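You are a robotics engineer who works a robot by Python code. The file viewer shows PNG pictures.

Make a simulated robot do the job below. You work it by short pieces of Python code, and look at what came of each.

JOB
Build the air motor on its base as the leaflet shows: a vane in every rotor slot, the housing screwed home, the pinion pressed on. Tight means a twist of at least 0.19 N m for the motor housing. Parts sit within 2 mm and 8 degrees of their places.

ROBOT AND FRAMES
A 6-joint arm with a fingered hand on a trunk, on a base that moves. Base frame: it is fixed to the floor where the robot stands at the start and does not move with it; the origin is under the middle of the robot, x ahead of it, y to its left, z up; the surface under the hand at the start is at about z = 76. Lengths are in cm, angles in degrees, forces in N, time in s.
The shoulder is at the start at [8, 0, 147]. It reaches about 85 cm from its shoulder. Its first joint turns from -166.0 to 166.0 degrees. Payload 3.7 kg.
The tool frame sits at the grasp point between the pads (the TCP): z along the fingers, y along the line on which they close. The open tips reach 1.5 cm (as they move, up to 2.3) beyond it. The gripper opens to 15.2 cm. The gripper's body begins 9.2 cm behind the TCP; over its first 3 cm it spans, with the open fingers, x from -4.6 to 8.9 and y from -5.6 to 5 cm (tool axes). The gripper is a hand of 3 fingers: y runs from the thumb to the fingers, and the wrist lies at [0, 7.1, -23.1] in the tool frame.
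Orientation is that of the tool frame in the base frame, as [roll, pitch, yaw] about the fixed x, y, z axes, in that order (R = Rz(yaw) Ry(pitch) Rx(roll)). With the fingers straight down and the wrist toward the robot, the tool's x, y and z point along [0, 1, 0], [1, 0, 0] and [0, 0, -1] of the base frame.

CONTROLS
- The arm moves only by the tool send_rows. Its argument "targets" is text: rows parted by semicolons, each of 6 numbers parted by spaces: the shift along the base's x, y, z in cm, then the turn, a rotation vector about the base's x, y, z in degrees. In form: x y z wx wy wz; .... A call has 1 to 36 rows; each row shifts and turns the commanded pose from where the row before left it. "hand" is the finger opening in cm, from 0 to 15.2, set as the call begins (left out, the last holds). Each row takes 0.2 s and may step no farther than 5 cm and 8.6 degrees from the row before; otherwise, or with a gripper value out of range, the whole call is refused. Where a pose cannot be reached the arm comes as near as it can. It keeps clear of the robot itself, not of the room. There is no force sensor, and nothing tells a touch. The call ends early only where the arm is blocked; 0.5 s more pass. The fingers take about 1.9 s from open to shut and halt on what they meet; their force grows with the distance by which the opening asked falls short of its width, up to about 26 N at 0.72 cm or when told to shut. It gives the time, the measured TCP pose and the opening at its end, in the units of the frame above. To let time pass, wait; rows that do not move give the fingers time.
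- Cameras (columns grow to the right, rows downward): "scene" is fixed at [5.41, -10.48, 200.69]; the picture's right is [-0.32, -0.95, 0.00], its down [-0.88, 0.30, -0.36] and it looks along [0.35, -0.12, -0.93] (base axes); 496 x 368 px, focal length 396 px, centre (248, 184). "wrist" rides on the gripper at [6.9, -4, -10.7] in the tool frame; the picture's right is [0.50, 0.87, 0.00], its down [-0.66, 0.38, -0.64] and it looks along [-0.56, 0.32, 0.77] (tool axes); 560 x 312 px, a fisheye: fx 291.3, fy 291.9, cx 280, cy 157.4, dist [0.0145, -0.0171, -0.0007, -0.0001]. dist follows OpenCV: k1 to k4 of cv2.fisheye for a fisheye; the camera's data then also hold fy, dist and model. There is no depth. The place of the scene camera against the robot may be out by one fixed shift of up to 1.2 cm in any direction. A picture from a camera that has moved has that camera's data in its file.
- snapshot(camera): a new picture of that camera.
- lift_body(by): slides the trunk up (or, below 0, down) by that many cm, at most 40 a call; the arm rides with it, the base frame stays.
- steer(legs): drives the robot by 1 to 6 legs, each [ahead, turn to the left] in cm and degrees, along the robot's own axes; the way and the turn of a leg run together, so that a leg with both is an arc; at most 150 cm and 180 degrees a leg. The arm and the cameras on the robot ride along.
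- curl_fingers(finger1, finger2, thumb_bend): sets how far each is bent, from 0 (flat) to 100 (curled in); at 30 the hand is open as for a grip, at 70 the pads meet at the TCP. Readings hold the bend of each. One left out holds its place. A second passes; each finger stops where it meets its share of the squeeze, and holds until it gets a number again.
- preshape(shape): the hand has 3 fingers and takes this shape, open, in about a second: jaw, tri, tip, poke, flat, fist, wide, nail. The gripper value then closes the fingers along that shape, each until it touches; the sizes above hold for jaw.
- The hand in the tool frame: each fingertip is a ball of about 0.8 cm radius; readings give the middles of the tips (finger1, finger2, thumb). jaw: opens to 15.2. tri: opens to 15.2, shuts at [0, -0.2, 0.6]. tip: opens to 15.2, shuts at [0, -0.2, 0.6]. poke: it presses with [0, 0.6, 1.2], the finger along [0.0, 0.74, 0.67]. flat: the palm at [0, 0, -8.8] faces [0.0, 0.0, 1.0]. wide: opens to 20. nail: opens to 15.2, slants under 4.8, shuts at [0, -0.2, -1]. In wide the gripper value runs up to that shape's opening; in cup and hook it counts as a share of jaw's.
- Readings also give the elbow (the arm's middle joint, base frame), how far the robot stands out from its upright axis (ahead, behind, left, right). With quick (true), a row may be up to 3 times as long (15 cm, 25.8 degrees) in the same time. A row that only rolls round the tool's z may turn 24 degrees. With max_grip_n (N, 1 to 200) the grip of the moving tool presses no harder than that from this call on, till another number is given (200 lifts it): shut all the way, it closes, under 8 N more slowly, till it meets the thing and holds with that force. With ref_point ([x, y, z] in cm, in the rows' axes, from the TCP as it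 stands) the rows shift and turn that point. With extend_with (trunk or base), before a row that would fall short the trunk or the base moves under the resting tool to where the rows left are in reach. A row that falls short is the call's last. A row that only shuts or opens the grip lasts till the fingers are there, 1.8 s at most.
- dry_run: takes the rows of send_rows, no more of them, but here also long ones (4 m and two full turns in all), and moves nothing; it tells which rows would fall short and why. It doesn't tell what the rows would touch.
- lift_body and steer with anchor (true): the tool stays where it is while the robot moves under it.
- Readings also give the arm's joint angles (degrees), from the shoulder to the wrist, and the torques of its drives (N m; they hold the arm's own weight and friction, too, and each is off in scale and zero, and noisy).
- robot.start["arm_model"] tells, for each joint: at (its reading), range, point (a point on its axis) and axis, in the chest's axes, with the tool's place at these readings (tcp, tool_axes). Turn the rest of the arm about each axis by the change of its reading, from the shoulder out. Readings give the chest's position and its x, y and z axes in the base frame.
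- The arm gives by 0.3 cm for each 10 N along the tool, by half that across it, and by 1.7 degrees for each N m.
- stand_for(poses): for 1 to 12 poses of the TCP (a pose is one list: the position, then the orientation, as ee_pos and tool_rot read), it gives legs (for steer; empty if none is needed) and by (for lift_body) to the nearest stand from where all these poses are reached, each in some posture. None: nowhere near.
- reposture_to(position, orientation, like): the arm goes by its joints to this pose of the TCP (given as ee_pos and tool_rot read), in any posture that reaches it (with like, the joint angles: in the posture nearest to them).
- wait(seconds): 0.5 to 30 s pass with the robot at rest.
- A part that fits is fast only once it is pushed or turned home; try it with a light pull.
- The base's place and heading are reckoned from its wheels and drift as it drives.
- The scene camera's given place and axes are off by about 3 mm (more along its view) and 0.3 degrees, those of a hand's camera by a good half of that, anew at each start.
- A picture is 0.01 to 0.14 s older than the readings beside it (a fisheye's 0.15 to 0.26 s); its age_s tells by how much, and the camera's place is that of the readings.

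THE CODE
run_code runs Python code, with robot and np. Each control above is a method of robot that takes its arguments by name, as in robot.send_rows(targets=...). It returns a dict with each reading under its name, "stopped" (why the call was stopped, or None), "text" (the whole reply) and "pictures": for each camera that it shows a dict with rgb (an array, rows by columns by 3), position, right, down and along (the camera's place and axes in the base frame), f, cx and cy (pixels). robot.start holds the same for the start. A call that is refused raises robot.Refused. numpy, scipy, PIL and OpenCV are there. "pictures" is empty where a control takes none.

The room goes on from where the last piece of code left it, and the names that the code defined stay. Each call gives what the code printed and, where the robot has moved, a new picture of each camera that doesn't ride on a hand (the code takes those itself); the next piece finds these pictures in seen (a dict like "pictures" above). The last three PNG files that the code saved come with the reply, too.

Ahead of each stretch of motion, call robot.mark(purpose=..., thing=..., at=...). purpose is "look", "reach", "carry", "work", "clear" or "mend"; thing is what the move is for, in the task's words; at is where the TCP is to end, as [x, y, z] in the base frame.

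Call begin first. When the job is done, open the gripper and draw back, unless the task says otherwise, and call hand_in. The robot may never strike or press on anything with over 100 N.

Request:
begin()

```text
The code runs in /workdir/runs/start0.
clock: 0.0
ee_pos: [32.96, 0.44, 79.76]
tool_rot: [180.0, 0.0, 90.0]
gripper_width: 15.19
shape: jaw
bend: [30.0, 30.0, 30.0]
fingertips: [[7.31, 4.25, 0.62], [-7.29, 4.22, 0.6], [0.11, -8.39, 0.68]]
joint angles: [-0.9, 7.5, 0.0, 66.2, 0.6, -113.7, 0.9]
joint torques: [0.2, 7.16, 0.73, 3.85, 0.03, -0.5, 0.07]
elbow: [15.75, 0.24, 113.38]
trunk travel left (down, up): [-83.0, 1.0]
robot x, y, heading: [-0.16, -0.12, 0.1]
stands out: [45.2, 26.8, 30.4, 30.4]
chest position: [0.05, -0.03, 147.09]
chest axes: [[1.0, 0.0, 0.0], [0.0, 1.0, 0.0], [0.0, 0.0, 1.0]]
at 0 s; pictures: scene
```

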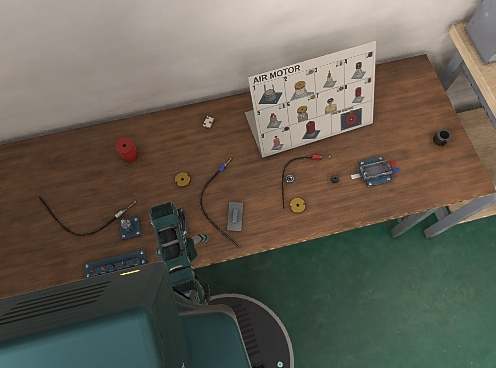

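```python
from PIL import Image
import json
print({k:v for k,v in robot.start.items() if k not in('pictures','text')})
s=robot.snapshot(camera='scene')
p=s['pictures']['scene']
print({k:v for k,v in p.items() if k!='rgb'})
Image.fromarray(p['rgb']).resize((496*3,368*3),Image.LANCZOS).save('scene.png')
w=robot.snapshot(camera='wrist')
pw=w['pictures']['wrist']
print({k:v for k,v in pw.items() if k!='rgb'})
Image.fromarray(pw['rgb']).resize((560*2,312*2),Image.LANCZOS).save('wrist.png')
Image.fromarray(p['rgb']).crop((240,30,390,165)).resize((1200,1080),Image.LANCZOS).save('leaf.png')
```

```text
{'stopped': None, 'clock': 0.0, 'ee_pos': [32.96, 0.44, 79.76], 'tool_rot': [180.0, 0.0, 90.0], 'gripper_width': 15.19, 'shape': 'jaw', 'bend': [30.0, 30.0, 30.0], 'fingertips': [[7.31, 4.25, 0.62], [-7.29, 4.22, 0.6], [0.11, -8.39, 0.68]], 'joint angles': [-0.9, 7.5, 0.0, 66.2, 0.6, -113.7, 0.9], 'joint torques': [0.2, 7.16, 0.73, 3.85, 0.03, -0.5, 0.07], 'elbow': [15.75, 0.24, 113.38], 'trunk travel left (down, up)': [-83.0, 1.0], 'robot x, y, heading': [-0.16, -0.12, 0.1], 'stands out': [45.2, 26.8, 30.4, 30.4], 'chest position': [0.05, -0.03, 147.09], 'chest axes': [[1.0, 0.0, 0.0], [0.0, 1.0, 0.0], [0.0, 0.0, 1.0]], 'arm_model': {'at': [-0.86, 7.46, 0.0, 66.23, 0.58, -113.67, 0.86], 'range': [[-164.0, 164.0], [-66.0, 124.0], [0.0, 0.0], [2.0, 147.0], [-164.0, 164.0], [-115.0, 55.0], [-172.0, 172.0]], 'point': [[8.0, 0.0, 9.83], [8.0, 0.0, 0.01], [9.33, 0.02, -10.15], [15.91, 0.12, -33.38], [22.96, 0.22, -39.1], [40.04, 0.48, -44.09], [35.54, 0.48, -49.46]], 'axis': [[0.0, 0.0, -1.0], [0.015, -0.9999, 0.0], [0.0, 0.0, 0.0], [0.015, -0.9999, 0.0], [0.9597, 0.0144, -0.2808], [0.0121, -0.9999, -0.0098], [-0.6425, -0.0003, -0.7663]], 'slides': [False, False, False, False, False,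 False, False], 'tcp': [32.97, 0.48, -67.15], 'tool_axes': [[-0.0006, 1.0, 0.0001], [1.0, 0.0006, 0.0003], [0.0003, 0.0001, -1.0]]}}
{'position': array([  5.41, -10.48, 200.69]), 'right': array([-0.3232, -0.9463,  0.    ]), 'down': array([-0.8811,  0.3009, -0.3649]), 'along': array([ 0.3453, -0.1179, -0.931 ]), 'f': 395.5, 'cx': 248.0, 'cy': 184.0, 'age_s': 0.069}
{'position': array([28.78,  7.29, 90.43]), 'right': array([8.664e-01, 4.992e-01, 3.000e-04]), 'down': array([ 0.3817, -0.663 ,  0.6439]), 'along': array([ 0.3217, -0.5579, -0.765 ]), 'f': 291.3, 'cx': 280.0, 'cy': 157.4, 'fy': 291.9, 'dist': array([ 0.0145, -0.0171, -0.0007, -0.0001]), 'model': 'fisheye', 'age_s': 0.176}
at 0 s; pictures: scene.png, wrist.png, leaf.png
```

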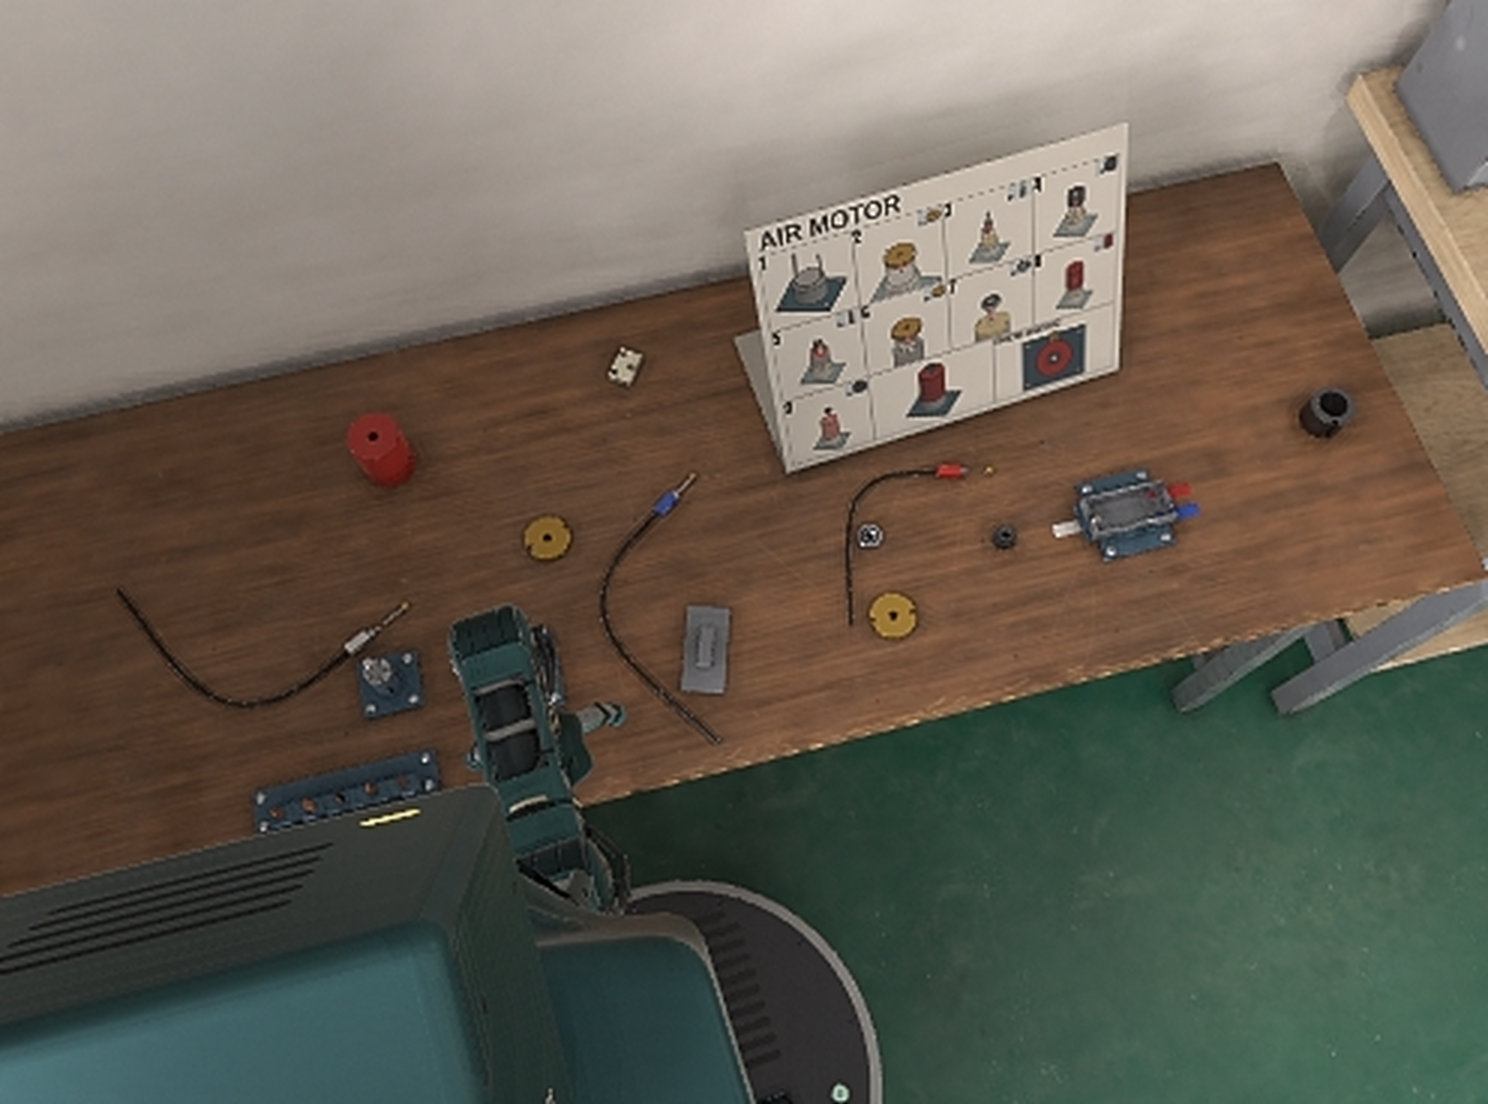

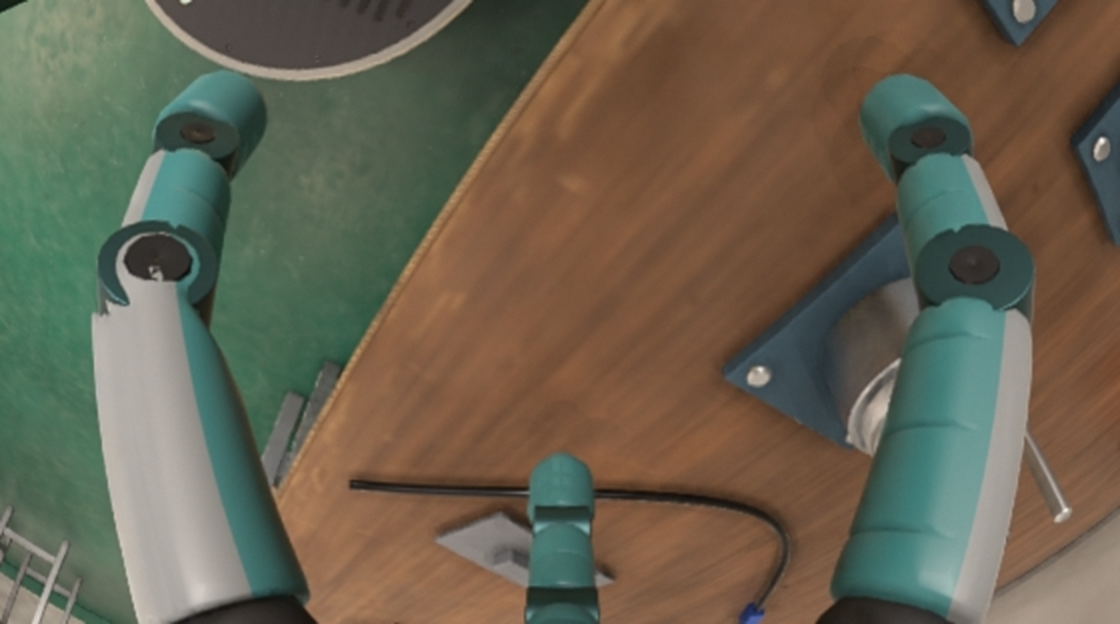

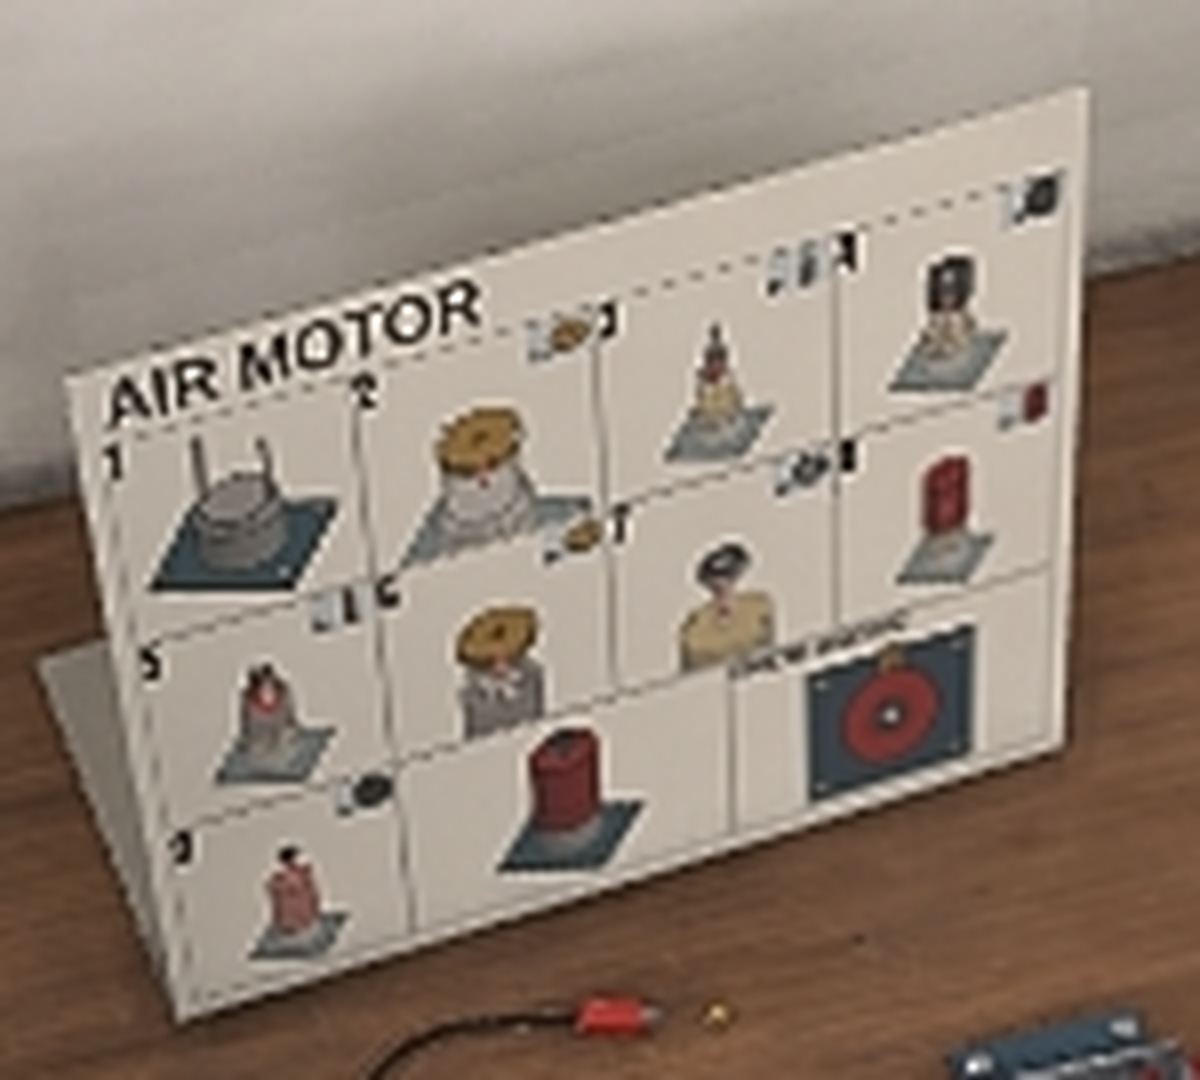

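```python
import cv2
from scipy.spatial.transform import Rotation as Rot
np.set_printoptions(precision=2,suppress=True,linewidth=150)
def ray(p,u,v):
    if p.get('model')=='fisheye':
        x=(u-p['cx'])/p['f']; y=(v-p['cy'])/p['fy']
        td=np.hypot(x,y); k=p['dist']; th=td
        for _ in range(20):
            th=td/(1+k[0]*th**2+k[1]*th**4+k[2]*th**6+k[3]*th**8)
        s=np.sin(th)/max(td,1e-9)
        d=np.array(p['right'])*x*s+np.array(p['down'])*y*s+np.array(p['along'])*np.cos(th)
    else:
        d=np.array(p['right'])*(u-p['cx'])/p['f']+np.array(p['down'])*(v-p['cy'])/p['f']+np.array(p['along'])
    return d/np.linalg.norm(d)
def onz(p,u,v,z):
    d=ray(p,u,v); o=np.array(p['position']); return o+d*(z-o[2])/d[2]
def proj(p,P):
    P=np.atleast_2d(np.array(P,float))-np.array(p['position'])
    x=P@np.array(p['right']); y=P@np.array(p['down']); z=P@np.array(p['along'])
    if p.get('model')=='fisheye':
        r=np.hypot(x,y); th=np.arctan2(r,z); k=p['dist']
        td=th*(1+k[0]*th**2+k[1]*th**4+k[2]*th**6+k[3]*th**8)
        s=td/np.maximum(r,1e-9)
        return np.stack([p['cx']+p['f']*x*s,p['cy']+p['fy']*y*s],-1)
    return np.stack([p['cx']+p['f']*x/z,p['cy']+p['f']*y/z],-1)
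def crop(p,box,sc,name,grid=10):
    from PIL import ImageDraw
    x0,y0,x1,y1=box
    im=Image.fromarray(p['rgb']).crop(box).resize((int((x1-x0)*sc),int((y1-y0)*sc)),Image.BICUBIC)
    d=ImageDraw.Draw(im)
    if grid:
        for x in range((x0//grid+1)*grid,x1,grid):
            X=(x-x0+.5)*sc; d.line([(X,0),(X,6)],fill=(255,255,0)); d.text((X-8,8),str(x),fill=(255,255,0))
        for y in range((y0//grid+1)*grid,y1,grid):
            Y=(y-y0+.5)*sc; d.line([(0,Y),(6,Y)],fill=(255,255,0)); d.text((8,Y-5),str(y),fill=(255,255,0))
    if name: im.save(name)
    return im
S0=p; W0=pw
for n,(u,v,z) in dict(housing=(390,468,76),plate1=(548,538,76.5),plate2=(893,615,76.5),bearing=(870,536,76.5),pinion=(1004,537,77),cyl=(1322,420,76),rotorstand=(391,684,76.5),vanesL=(278,812,78),vanesR=(405,783,78),white=(625,366,76),grey=(706,648,76),leafBL=(787,472,76),leafBR=(1120,370,76),valve=(1125,515,76),edge1=(590,803,76),edge2=(1480,582,76),wall=(400,350,76)).items():
    print(n,onz(S0,u/3-.5,v/3-.5,z))
crop(S0,(70,185,210,290),9,'a.png')
crop(S0,(260,110,470,230),6,'b.png')
crop(S0,(100,105,250,215),8,'c.png')
```

```text
housing [75.1   9.36 76.  ]
plate1 [60.46 -5.7  76.5 ]
plate2 [ 39.33 -39.23  76.5 ]
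bearing [ 48.93 -40.22  76.5 ]
pinion [ 43.77 -54.33  77.  ]
cyl [ 45.68 -96.16  76.  ]
rotorstand [49.52 14.83 76.5 ]
vanesL [39.49 28.44 78.  ]
vanesR [38.19 15.47 78.  ]
white [ 79.28 -20.38  76.  ]
grey [ 42.54 -18.59  76.  ]
leafBL [ 59.71 -34.11  76.  ]
leafBR [ 59.52 -76.51  76.  ]
valve [ 42.11 -68.86  76.  ]
edge1 [30.45 -1.89 76.  ]
edge2 [  21.87 -102.89   76.  ]
wall [90.2   4.75 76.  ]
at 0 s; pictures: a.png, b.png, c.png
```

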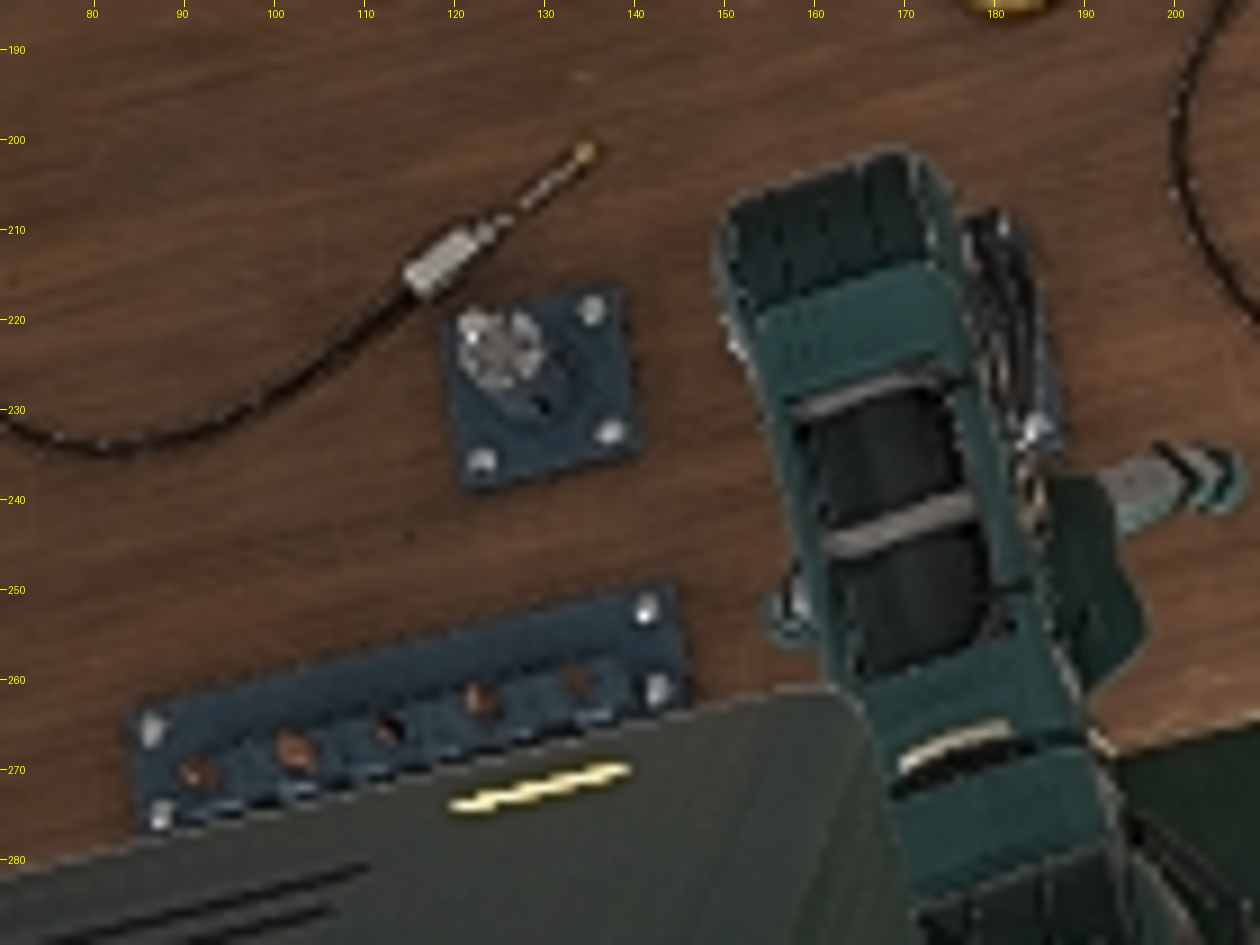

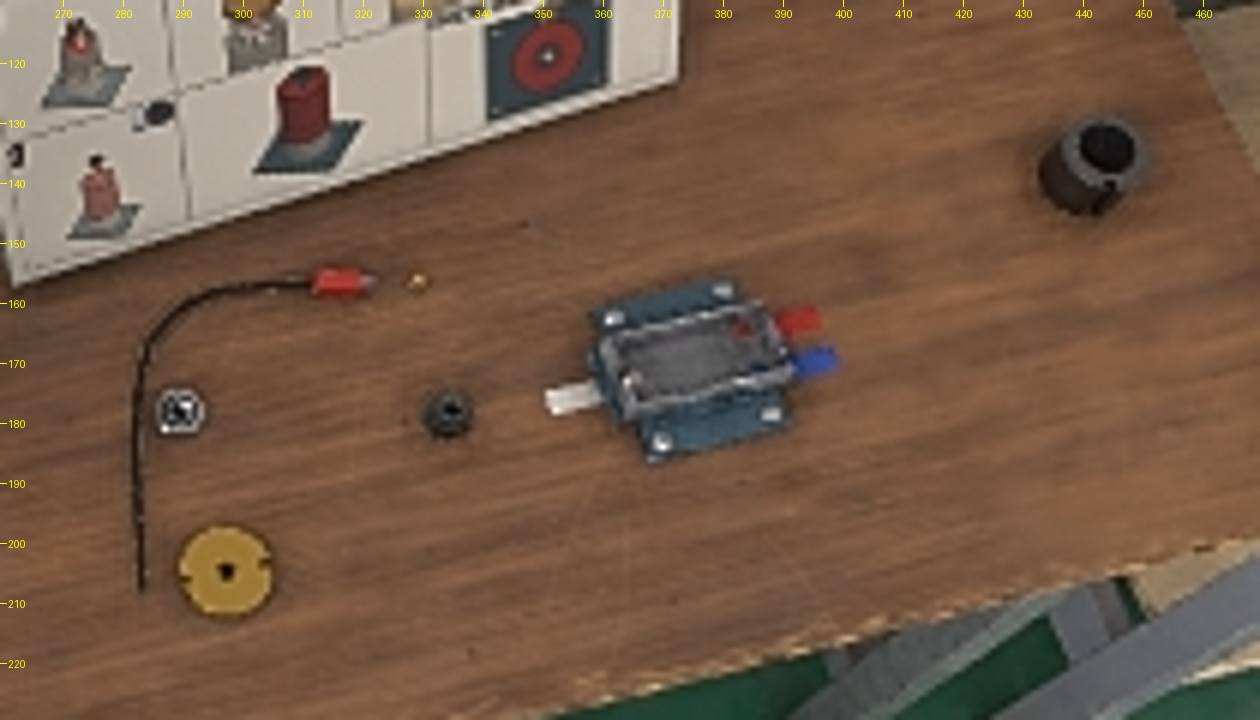

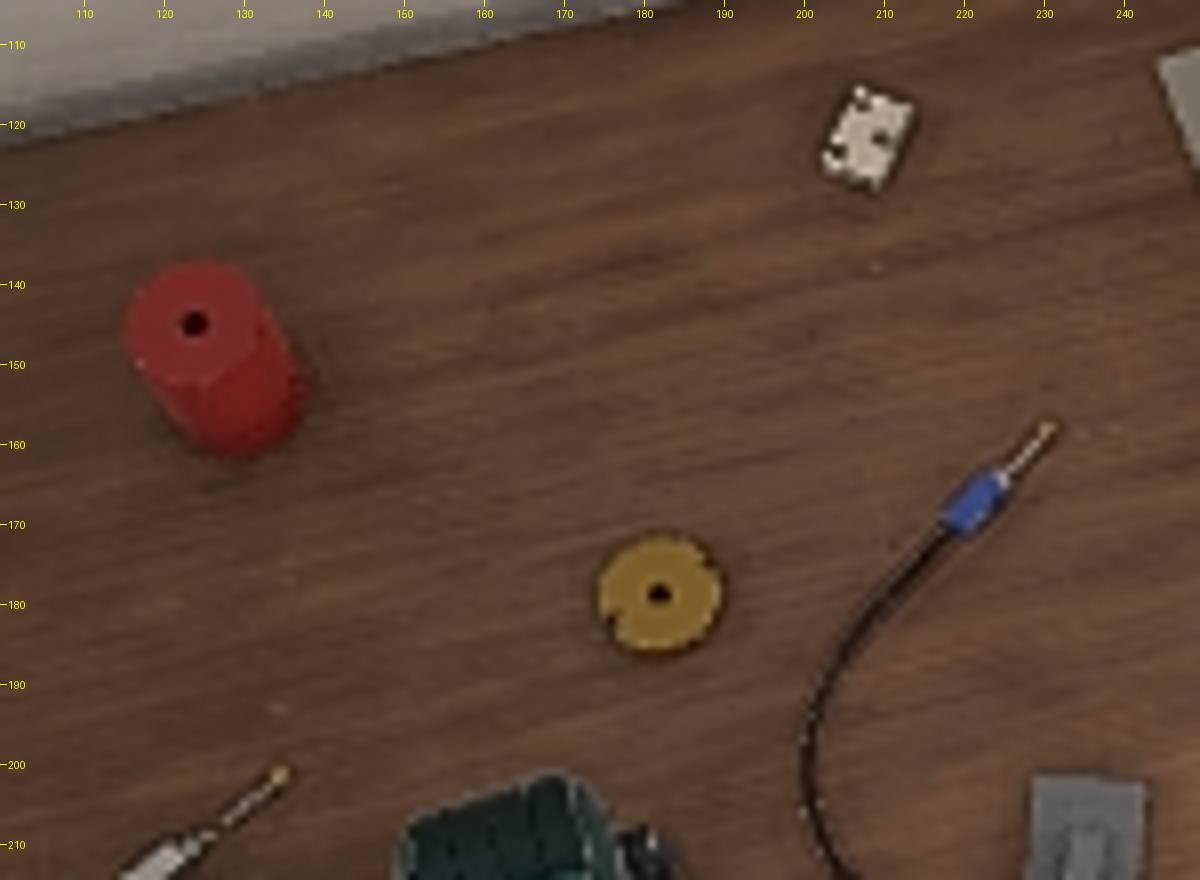

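```python
from scipy.optimize import least_squares
AM=robot.start['arm_model']
AX=np.array(AM['axis']);PT=np.array(AM['point']);Q0=np.array(AM['at']);RG=np.array(AM['range'])
T0=np.eye(4);T0[:3,:3]=np.array(AM['tool_axes']).T;T0[:3,3]=AM['tcp']
IDX=[0,1,3,4,5,6]
def fk(q,pts=False):
    T=np.eye(4);P=[]
    for i in range(7):
        P.append((T@np.r_[PT[i],1])[:3])
        if i==2: continue
        R=Rot.from_rotvec(AX[i]/np.linalg.norm(AX[i])*np.radians(q[i]-Q0[i])).as_matrix()
        M=np.eye(4);M[:3,:3]=R;M[:3,3]=PT[i]-R@PT[i];T=T@M
    return (T@T0,np.array(P)) if pts else T@T0
def RPY(r): return Rot.from_euler('xyz',r,degrees=True).as_matrix()
def DN(yaw): return RPY([180,0,yaw])
def ik(P,R,chest=(0,0,147,0),q0=None):
    Rc=Rot.from_euler('z',chest[3],degrees=True).as_matrix()
    Pl=Rc.T@(np.array(P,float)-np.array(chest[:3]));Rl=Rc.T@R
    q0=Q0.copy() if q0 is None else np.array(q0,float)
    def f(x):
        q=q0.copy();q[IDX]=x;T=fk(q)
        return np.r_[T[:3,3]-Pl,Rot.from_matrix(T[:3,:3]@Rl.T).as_rotvec()*20]
    lo=RG[IDX,0];hi=RG[IDX,1]
    r=least_squares(f,np.clip(q0[IDX],lo+.01,hi-.01),bounds=(lo,hi),xtol=1e-5,ftol=1e-6)
    q=q0.copy();q[IDX]=r.x
    return q,np.linalg.norm(r.fun)
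def yawscan(P,chest,step=15):
    out={}
    for sg in (1,-1):
        q=Q0.copy()
        for d in range(0,200,step):
            q,e=ik(P,DN(90+sg*d),chest,q)
            out[90+sg*d]=(e,q.copy())
    return out
def okyaws(P,chest):
    o=yawscan(P,chest); return [k for k in sorted(o) if o[k][0]<0.05]
for n,(u,v) in dict(corner=(724,372),screw=(758,376),corner2=(897,213)).items(): print(n,onz(W0,u/2-.25,v/2-.25,76.6))
for cz in (147,137,127,117):
    print('chest',cz)
    for n,P in dict(base=(46,0,85),baseHi=(46,0,100),pl1=(60.5,-5.7,77),pl2=(39.3,-39.2,77),vane=(39.5,28,80),rotor=(49.5,15,82),hous=(75,9,82),bear=(49,-40,77),pin=(44,-54,77)).items():
        print('  ',n,okyaws(P,(0,0,cz,0)))
```

```text
corner [40.82 -2.19 76.6 ]
screw [42.09 -1.73 76.6 ]
corner2 [41.4   5.78 76.6 ]
chest 147
   base [-75, -60, -45, -30, -15, 0, 15, 30, 45, 60, 75, 90, 105, 120, 135, 150, 165, 180, 195, 210, 225, 240, 255]
   baseHi []
   pl1 []
   pl2 []
   vane []
   rotor [210]
   hous []
   bear []
   pin []
chest 137
   base []
   baseHi [-75, -60, -45, -30, 210, 225, 240, 255]
   pl1 []
   pl2 [-75, 150, 285]
   vane [-30, -15, 0, 15, 30, 45, 60, 75, 90, 105, 120, 135, 150, 165, 180, 195, 210, 225, 240, 255, 270, 285]
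   rotor [-60, -45, -30, -15, 0, 15, 30, 45, 60, 75, 90, 105, 120, 135, 150, 165, 180, 195, 210, 225, 240, 255, 270]
   hous []
   bear []
   pin []
chest 127
   base [-75, -60, -45, -30, -15, 195, 210, 225, 240, 255]
   baseHi []
   pl1 [0, 165]
   pl2 []
   vane []
   rotor []
   hous []
   bear [-75, 165]
   pin []
chest 117
   base [-75, -60, 240, 255]
   baseHi []
   pl1 []
   pl2 [135, 150, 165, 180, 195, 210]
   vane [-30, -15, 0, 15, 255, 270, 285]
   rotor []
   hous []
   bear []
   pin [195]
at 0 s; pictures: none, as the robot has not moved
```

```python
U_,_,V_=np.linalg.svd(T0[:3,:3]);T0[:3,:3]=U_@V_
AXn=np.array([a/max(np.linalg.norm(a),1e-9) for a in AX])
def rotm(a,t):
    K=np.array([[0,-a[2],a[1]],[a[2],0,-a[0]],[-a[1],a[0],0]]);return np.eye(3)+np.sin(t)*K+(1-np.cos(t))*K@K
def fkj(q):
    R=np.eye(3);t=np.zeros(3);A=[];Pp=[]
    for i in IDX:
        A.append(R@AXn[i]);Pp.append(R@PT[i]+t)
        r=rotm(AXn[i],np.radians(q[i]-Q0[i]));t=t+R@(PT[i]-r@PT[i]);R=R@r
    p=R@T0[:3,3]+t;Rt=R@T0[:3,:3];A=np.array(A);Pp=np.array(Pp)
    J=np.vstack([np.cross(A,p-Pp).T,A.T])
    return p,Rt,J,Pp
def ik(P,R,chest=(0,0,147,0),q0=None,lim=True):
    Rc=rotm([0,0,1],np.radians(chest[3]))
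    Pl=Rc.T@(np.array(P,float)-np.array(chest[:3]));Rl=Rc.T@R
    q=Q0.copy() if q0 is None else np.array(q0,float)
    W=np.array([1,1,1,20,20,20.])
    for it in range(60):
        p,Rt,J,_=fkj(q)
        e=np.r_[Pl-p,Rot.from_matrix(Rl@Rt.T).as_rotvec()]*W
        if np.linalg.norm(e)<1e-3: break
        Jw=J*W[:,None]
        dq=np.linalg.solve(Jw.T@Jw+0.5*np.eye(6),Jw.T@e)
        dq*=min(1,0.3/np.abs(dq).max())
        q[IDX]+=np.degrees(dq)
        if lim: q=np.clip(q,RG[:,0],RG[:,1])
    return q,np.linalg.norm(e)
def yawscan(P,chest,step=15):
    out={}
    for sg in (1,-1):
        q=Q0.copy()
        for d in range(0,200,step):
            q,e=ik(P,DN(90+sg*d),chest,q,lim=False)
            out[90+sg*d]=(e,q.copy())
    return out
def inlim(q,m=0): return np.all(q[IDX]>=RG[IDX,0]+m) and np.all(q[IDX]<=RG[IDX,1]-m)
def rng(l):
    if not l: return '-'
    s=[];a=b=l[0]
    for k in l[1:]:
        if k-b>15: s.append((a,b));a=k
        b=k
    s.append((a,b));return s
def okyaws(P,chest):
    o=yawscan(P,chest); return rng([k for k in sorted(o) if o[k][0]<0.05 and inlim(o[k][1])])
for cz in (147,137,127,117,107):
    print('chest',cz)
    for n,P in dict(base=(46,1,85),baseHi=(46,1,100),pl1=(60.5,-5.7,77),pl2=(39.3,-39.2,77),vane=(39.5,28,80),rotor=(49.5,15,82),hous=(75,9,82),bear=(49,-40,77),pin=(44,-54,77)).items():
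        print('  ',n,okyaws(P,(0,0,cz,0)))
for k,(e,q) in sorted(yawscan((46,1,88),(0,0,140,0)).items()): print(k,round(e,2),q)
print(robot.dry_run(targets='0 0 10 0 0 0; 13 0 5 0 0 0')['text'])
```

```text
chest 147
   base [(-75, 255)]
   baseHi [(-75, 0), (195, 255)]
   pl1 -
   pl2 -
   vane -
   rotor -
   hous -
   bear -
   pin -
chest 137
   base [(-75, 15), (180, 255)]
   baseHi [(-75, -30), (225, 255)]
   pl1 [(-90, -60), (225, 255)]
   pl2 [(-105, -75), (150, 210)]
   vane [(-30, 285)]
   rotor [(-60, 270)]
   hous -
   bear -
   pin -
chest 127
   base [(-75, -15), (210, 255)]
   baseHi -
   pl1 [(165, 165)]
   pl2 [(105, 210)]
   vane [(-30, 45), (225, 285)]
   rotor [(-60, 15), (195, 270)]
   hous -
   bear [(-105, -75), (165, 210)]
   pin -
chest 117
   base [(-75, -60), (255, 255)]
   baseHi -
   pl1 [(165, 255)]
   pl2 [(-105, -45), (135, 210)]
   vane [(-30, 15), (255, 285)]
   rotor [(-45, -15), (225, 270)]
   hous -
   bear [(-105, -45), (135, 210)]
   pin [(195, 195)]
chest 107
   base -
   baseHi -
   pl1 [(-75, -30), (195, 240)]
   pl2 [(-105, -75), (150, 195)]
   vane -
   rotor -
   hous [(-75, -75), (270, 270)]
   bear -
   pin -
-105 0.0 [ -5.19   3.11   0.   105.3  -13.59 -70.71 200.29]
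-90 0.0 [ -1.85   2.53   0.   105.99  -1.28 -68.55 181.88]
-75 0.0 [  1.53   2.91   0.   105.53  11.22 -70.   163.3 ]
-60 0.0 [  4.55   4.22   0.   103.93  22.2  -74.68 146.03]
-45 0.0 [  6.92   6.3    0.   101.32  30.75 -81.62 130.69]
-30 0.0 [  8.46   8.95   0.    97.86  36.71 -89.76 117.07]
-15 0.0 [  9.16  11.94   0.    93.77  40.25 -98.31 104.58]
0 0.0 [   9.08   15.07    0.     89.28   41.51 -106.75   92.52]
15 0.0 [   8.33   18.14    0.     84.68   40.52 -114.72   80.28]
30 0.0 [   7.03   20.99    0.     80.23   37.19 -121.93   67.3 ]
45 0.0 [   5.32   23.45    0.     76.26   31.42 -128.09   53.09]
60 0.0 [   3.29   25.38    0.     73.07   23.21 -132.89   37.35]
75 0.0 [   1.06   26.64    0.     70.95   12.88 -136.02   20.11]
90 0.0 [  -1.27   27.12    0.     70.12    1.2  -137.24    1.85]
105 0.0 [  -3.61   26.8     0.     70.68  -10.61 -136.43  -16.5 ]
120 0.0 [  -5.87   25.69    0.     72.56  -21.3  -133.67  -34.01]
135 0.0 [  -7.95   23.89    0.     75.56  -29.98 -129.18  -50.07]
150 0.0 [  -9.73   21.52    0.     79.4   -36.24 -123.27  -64.57]
165 0.0 [ -11.13   18.73    0.     83.78  -40.05 -116.26  -77.77]
180 0.0 [ -12.     15.69    0.     88.38  -41.5  -108.42  -90.11]
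195 0.0 [ -12.22   12.56    0.     92.91  -40.69 -100.04 -102.16]
210 0.0 [ -11.68    9.53    0.     97.1   -37.62  -91.48 -114.51]
225 0.0 [ -10.31    6.79    0.    100.71  -32.16  -83.2  -127.85]
240 0.0 [  -8.1     4.58    0.    103.5   -24.13  -75.94 -142.8 ]
255 0.0 [  -5.19    3.11    0.    105.3   -13.59  -70.71 -159.71]
270 0.0 [  -1.85    2.53    0.    105.99   -1.28  -68.55 -178.12]
285 0.0 [   1.53    2.91    0.    105.53   11.22  -70.   -196.7 ]
would fall short: row 1, 2 (row 1: joint 5 at its end (1 is at the shoulder); short by 9.5 cm and 0.0 degrees; no clear posture reaches the last pose from here; with extend_with the robot looks for a place from which the rows are in reach)
fingertips at the last pose, as now bent (base frame): [[50.2, 7.8, 94.2], [50.2, -6.8, 94.2], [37.6, 0.5, 94.2]]
at 0 s; pictures: scene
```

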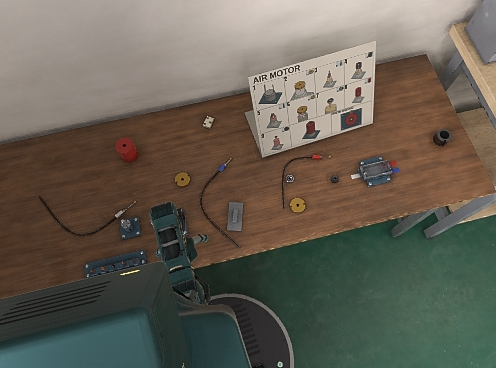

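```python
def seed(P,yaw,chest):
    phi=np.degrees(np.arctan2(P[1]-chest[1]-8*np.sin(np.radians(chest[3])),P[0]-chest[0]-8*np.cos(np.radians(chest[3]))))
    return np.array([-(phi-chest[3]),25,0,75,0,-90,90-(yaw-phi)])
def ikd(P,yaw,chest):
    q,e=ik(P,DN(yaw),chest,seed(P,yaw,chest),lim=False); return q,e
def okyaws(P,chest,m=1):
    l=[]
    for y in range(-150,331,10):
        q,e=ikd(P,y,chest)
        if e<.05 and inlim(q,m): l.append(y)
    return rng(l)
for cz in (148,142,136,130,124,118):
    print('chest',cz)
    for n,P in dict(base80=(46,1,80),base88=(46,1,88),baseHi=(46,1,98),pl1=(60.5,-5.7,77),pl2=(39.3,-39.2,77),vane=(39.5,28,81),rotor=(49.5,15,84),hous=(75,9,82),bear=(49,-40,77),pin=(44,-54,77)).items():
        print('  ',n,okyaws(P,(0,0,cz,0)),end=';')
    print()
```

```text
chest 148
   base80 [(-80, 20), (170, 260)];   base88 [(-80, 50), (130, 260)];   baseHi [(-80, 0), (180, 260)];   pl1 -;   pl2 -;   vane [(-40, 30), (230, 300)];   rotor [(-60, 20), (200, 280)];   hous -;   bear -;   pin -;
chest 142
   base80 [(-80, 260)];   base88 [(-80, 20), (170, 260)];   baseHi [(-70, -10), (200, 260)];   pl1 -;   pl2 [(-130, -120), (200, 210)];   vane [(-40, 80), (180, 300)];   rotor [(-60, 60), (160, 280)];   hous -;   bear -;   pin -;
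chest 136
   base80 [(-80, 20), (160, 260)];   base88 [(-80, 0), (190, 260)];   baseHi [(-70, -30), (210, 260)];   pl1 [(-90, -50), (210, 250)];   pl2 [(-130, -70), (150, 210)];   vane [(-40, 70), (190, 300)];   rotor [(-60, 40), (180, 280)];   hous -;   bear -;   pin -;
chest 130
   base80 [(-80, 0), (180, 260)];   base88 [(-70, -20), (200, 260)];   baseHi [(-70, -70), (250, 250)];   pl1 [(-80, -10), (180, 250)];   pl2 [(-130, -40), (110, 210)];   vane [(-40, 50), (220, 300)];   rotor [(-60, 20), (200, 280)];   hous -;   bear [(-120, -90), (180, 220)];   pin -;
chest 124
   base80 [(-70, -10), (200, 260)];   base88 [(-70, -40), (220, 250)];   baseHi -;   pl1 [(-80, 10), (160, 250)];   pl2 [(-130, 0), (80, 210)];   vane [(-30, 30), (230, 300)];   rotor [(-60, 0), (220, 280)];   hous -;   bear [(-120, -60), (160, 210)];   pin -;
chest 118
   base80 [(-70, -30), (210, 260)];   base88 -;   baseHi -;   pl1 [(-80, 10), (130, 130), (150, 250)];   pl2 [(-130, -50), (130, 200)];   vane [(-30, 10), (250, 300)];   rotor [(-50, -10), (230, 270)];   hous -;   bear [(-120, -50), (140, 210)];   pin [(-140, -140), (200, 200)];
at 0 s; pictures: none, as the robot has not moved
```

```python
import pickle,time
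ST={'P':np.array(robot.start['ee_pos'],float),'R':RPY(robot.start['tool_rot']),'r':robot.start}
PICS={}
def chest_of(r):
    a=np.array(r['chest axes']);h=r['robot x, y, heading'][2]
    return (*r['chest position'],h)
def yaw_of(R): 
    return np.degrees(np.arctan2(R[1,0],R[0,0]))
def sync(r):
    ST['r']=r;ST['P']=np.array(r['ee_pos'],float);ST['R']=RPY(r['tool_rot'])
def show(r):
    print('t',r['clock'],'pos',r['ee_pos'],'rot',r['tool_rot'],'w',r['gripper_width'],'stop',r['stopped'],'\n  q',r['joint angles'],'tq',r['joint torques'],'\n  tips',r['fingertips'],'chest',r['chest position'],r['robot x, y, heading'])
def plan(wps,vs=3.5,ws=7.5,ease=True,P0=None,R0=None,blend=1):
    """wps: list of (P,R); returns dense poses, one for each row"""
    Ps=[ST['P'] if P0 is None else np.array(P0,float)];Rs=[ST['R'] if R0 is None else R0]
    for P,R in wps:
        Ps.append(np.array(P,float));Rs.append(DN(R) if np.isscalar(R) else R)
    rv=[Rot.from_matrix(Rs[i+1]@Rs[i].T).as_rotvec() for i in range(len(wps))]
    L=np.array([max(np.linalg.norm(Ps[i+1]-Ps[i])/vs,np.degrees(np.linalg.norm(rv[i]))/ws,1e-6) for i in range(len(wps))])
    C=np.r_[0,np.cumsum(L)];tot=C[-1]
    n=int(np.ceil(tot+(1.0 if ease and tot>1.5 else 0)-1e-6));n=max(n,1)
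    w=np.ones(n)
    if ease and n>2: w[0]=w[-1]=0.5
    s=np.cumsum(w)/w.sum()*tot
    out=[]
    for x in s:
        i=min(np.searchsorted(C,x-1e-9)-1,len(L)-1);i=max(i,0);f=min((x-C[i])/L[i],1)
        out.append((Ps[i]+f*(Ps[i+1]-Ps[i]),Rot.from_rotvec(rv[i]*f).as_matrix()@Rs[i]))
    return out
def rows_of(poses,P0=None,R0=None):
    P=ST['P'] if P0 is None else P0;R=ST['R'] if R0 is None else R0;rows=[]
    for Pn,Rn in poses:
        rows.append(np.r_[Pn-P,np.degrees(Rot.from_matrix(Rn@R.T).as_rotvec())]);P,R=Pn,Rn
    return rows
def txt(rows): return '; '.join(' '.join('%.4f'%v for v in r) for r in rows)
def check(poses,chest=None,q=None,verbose=False):
    chest=chest_of(ST['r']) if chest is None else chest
    q=np.array(ST['r']['joint angles'],float) if q is None else q;ok=True;mm=999
    for i,(P,R) in enumerate(poses):
        q,e=ik(P,R,chest,q,lim=False)
        m=min((q[IDX]-RG[IDX,0]).min(),(RG[IDX,1]-q[IDX]).min());mm=min(mm,m)
        if e>.05 or m<0: ok=False
        if verbose or e>.05 or m<0: print('  row',i+1,P,'e%.2f'%e,q)
    print('check',ok,'rows',len(poses),'margin %.1f'%mm,'qend',q)
    return ok
def go(wps,hand=None,force=False,grip=None,quiet=False,**kw):
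    poses=plan(wps,**kw)
    if not check(poses) and not force: raise RuntimeError('not feasible')
    for k in range(0,len(poses),36):
        ps=poses[k:k+36];a={}
        if hand is not None and k==0: a['hand']=hand
        if grip is not None and k==0: a['max_grip_n']=grip
        r=robot.send_rows(targets=txt(rows_of(ps)),**a)
        ST['r']=r;ST['P'],ST['R']=ps[-1][0].copy(),ps[-1][1].copy()
        if r['stopped']: 
            print('STOPPED',r['text']);sync(r);break
    if not quiet: show(r)
    print('  cmd',ST['P'],'err',np.array(r['ee_pos'])-ST['P'],'rot err',np.degrees(Rot.from_matrix(RPY(r['tool_rot'])@ST['R'].T).as_rotvec()))
    return r
def snap(name,cam='wrist',sc=2.4,save=True):
    r=robot.snapshot(camera=cam);p=r['pictures'][cam];p=dict(p);p['r']={k:v for k,v in r.items() if k not in('pictures',)}
    PICS[name]=p
    if save:
        h,w=p['rgb'].shape[:2];crop(p,(0,0,w,h),sc,name+'.png',grid=20)
    return p
PICS['S0']=S0;PICS['W0']=W0
wps=[((33,-3,80.3),125),((33.5,-8,83.5),155),((35,-12,90),175)]
ps=plan(wps);check(ps,verbose=True)
print(robot.dry_run(targets=txt(rows_of(ps)))['text'])
```

```text
row 1 [32.96  0.09 79.81] e0.00 [  -0.87    7.45    0.     65.94   -1.8  -113.35   -2.68]
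  row 2 [32.97 -0.6  79.92] e0.00 [  -1.19    7.17    0.     66.57   -6.52 -113.23   -9.76]
  row 3 [32.98 -1.3  80.03] e0.00 [  -1.47    6.7     0.     67.45  -11.17 -112.63  -16.85]
  row 4 [32.99 -2.   80.14] e0.00 [  -1.7     6.03    0.     68.58  -15.66 -111.55  -23.89]
  row 5 [33.   -2.69 80.25] e0.00 [  -1.86    5.2     0.     69.91  -19.95 -109.97  -30.85]
  row 6 [33.07 -3.66 80.72] e0.00 [  -1.41    4.03    0.     72.47  -24.34 -108.51  -38.58]
  row 7 [33.18 -4.84 81.48] e0.00 [  -0.41    2.67    0.     75.88  -28.63 -106.82  -46.95]
  row 8 [33.3  -6.02 82.23] e0.00 [   0.77    1.27    0.     79.27  -32.38 -104.4   -55.26]
  row 9 [33.42 -7.2  82.99] e0.00 [   2.17   -0.15    0.     82.61  -35.47 -101.3   -63.5 ]
  row 10 [33.67 -8.46 84.24] e0.00 [  3.97  -1.51   0.    86.93 -37.95 -98.39 -72.48]
  row 11 [34.2  -9.88 86.55] e0.00 [  6.3   -2.5    0.    93.08 -39.66 -96.5  -83.13]
  row 12 [ 34.73 -11.29  88.85] e0.00 [  8.87  -3.07   0.    98.71 -40.13 -94.17 -93.81]
  row 13 [ 35. -12.  90.] e0.00 [ 10.25  -3.2    0.   101.34 -39.87 -92.95 -99.17]
check True rows 13 margin 1.6 qend [ 10.25  -3.2    0.   101.34 -39.87 -92.95 -99.17]
every row is in reach
fingertips at the last pose, as now bent (base frame): [[28.1, -7.2, 89.5], [42.7, -8.4, 89.5], [34.3, -20.4, 89.5]]
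at 0 s; pictures: scene
```

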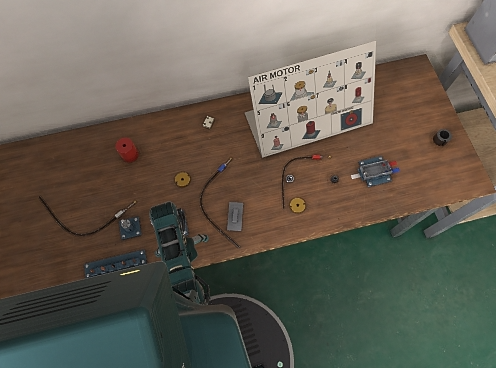

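```python
robot.mark(purpose='reach',thing='end plate',at=[35,-12,90])
r=go(wps)
p=snap('w1')
s=snap('s1','scene',save=False)
crop(s,(70,165,210,290),9,'a.png')
print({k:v for k,v in p.items() if k not in('rgb','r')})
```

```text
check True rows 13 margin 1.6 qend [ 10.25  -3.2    0.   101.34 -39.87 -92.95 -99.17]
t 3.2 pos [35.02, -11.92, 89.92] rot [-179.8, -0.1, 175.1] w 15.19 stop None 
  q [9.8, -3.0, 0.0, 101.1, -40.1, -93.2, -99.0] tq [0.75, 5.61, 0.73, 5.46, -0.49, 0.28, 0.05] 
  tips [[7.31, 4.25, 0.62], [-7.29, 4.22, 0.6], [0.11, -8.39, 0.68]] chest [0.06, -0.02, 147.09] [-0.16, -0.12, 0.1]
  cmd [ 35. -12.  90.] err [ 0.02  0.08 -0.08] rot err [-0.19  0.12  0.1 ]
{'position': array([ 27.85, -15.29, 100.64]), 'right': array([-0.42,  0.91,  0.  ]), 'down': array([0.69, 0.33, 0.64]), 'along': array([ 0.58,  0.27, -0.77]), 'f': 291.3, 'cx': 280.0, 'cy': 157.4, 'fy': 291.9, 'dist': array([ 0.01, -0.02, -0.  , -0.  ]), 'model': 'fisheye', 'age_s': 0.174}
at 3 s; pictures: scene, w1.png, a.png
```

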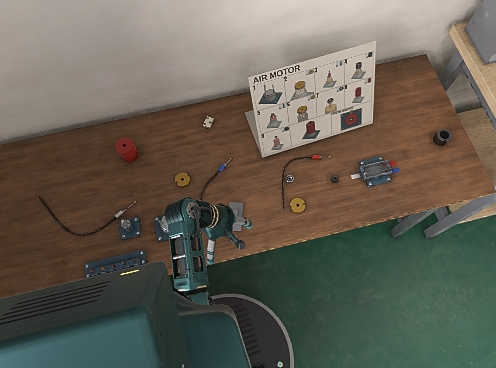

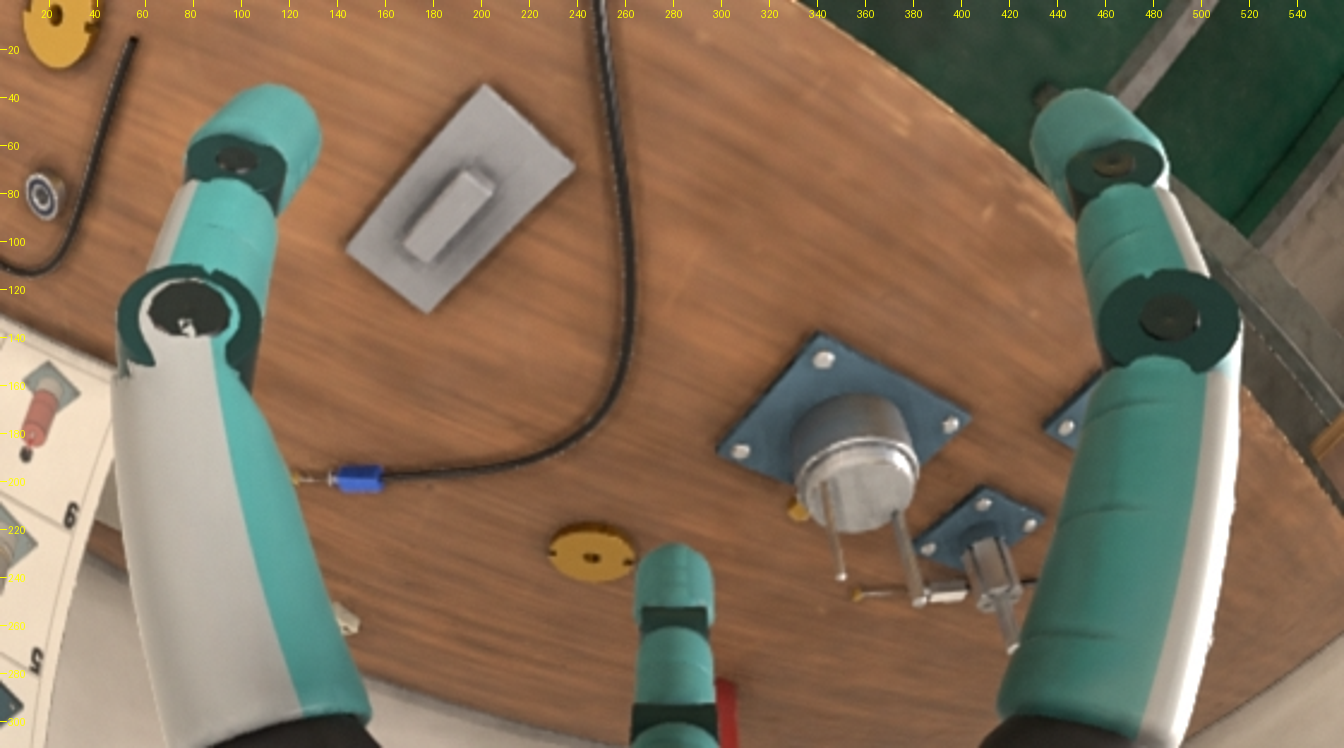

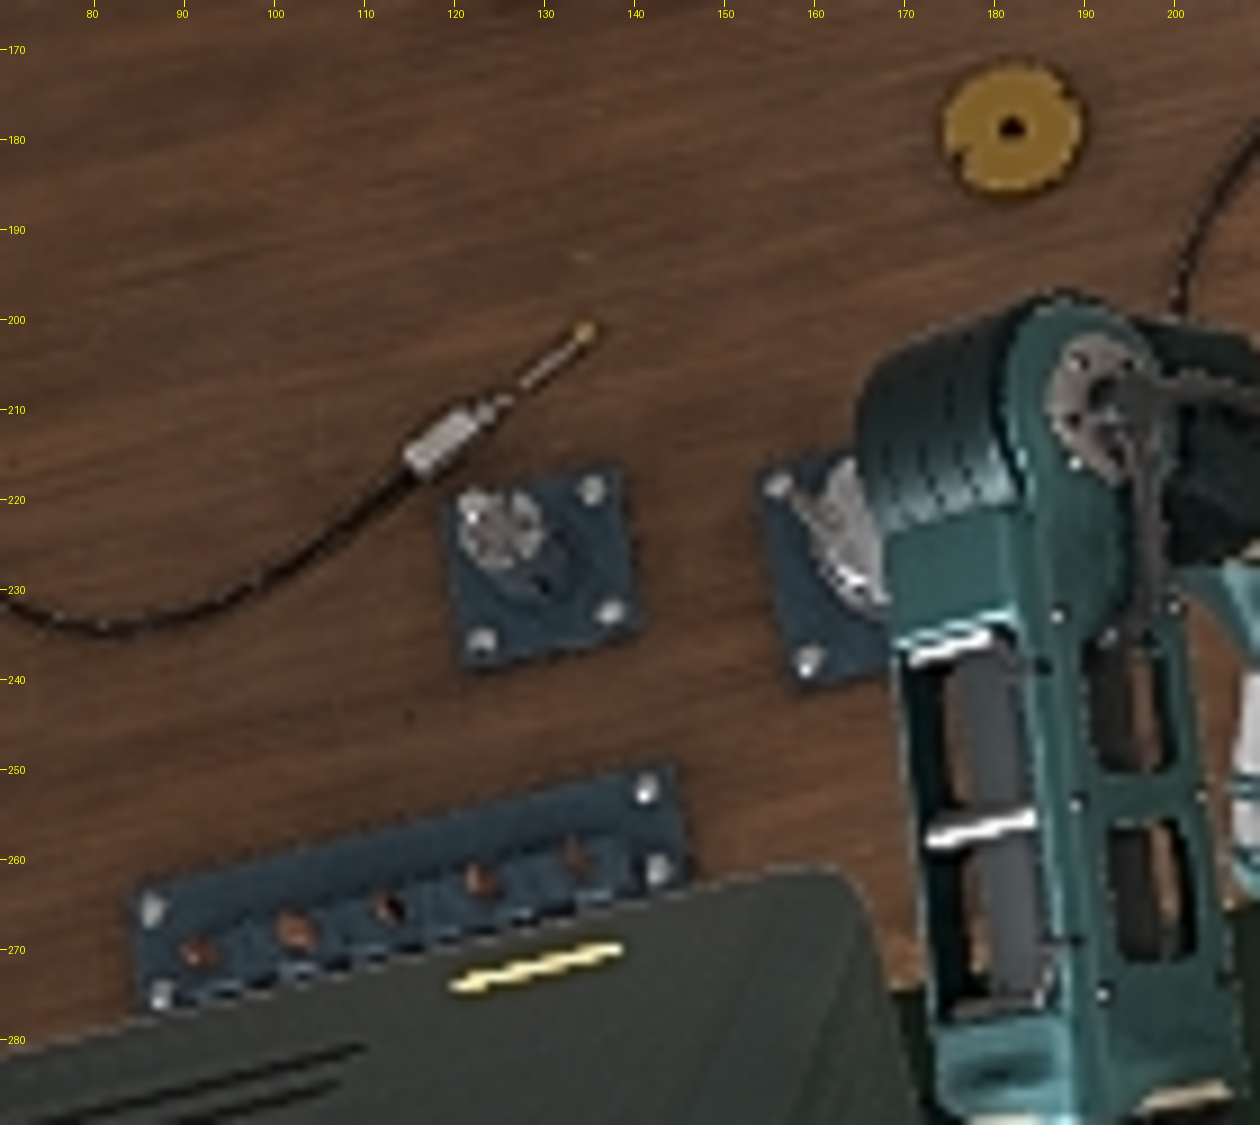

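```python
p=PICS['w1']
crop(p,(290,130,440,280),8,'a.png')
crop(p,(215,205,280,255),16,'b.png',grid=5)
crop(PICS['W0'],(340,80,560,290),5,'c.png')
print(repr(p['position']),p['right'].tolist(),p['down'].tolist())
```

```text
array([ 27.85, -15.29, 100.64]) [-0.4246, 0.9053, 0.0006] [0.695, 0.3255, 0.6412]
at 3 s; pictures: a.png, b.png, c.png
```

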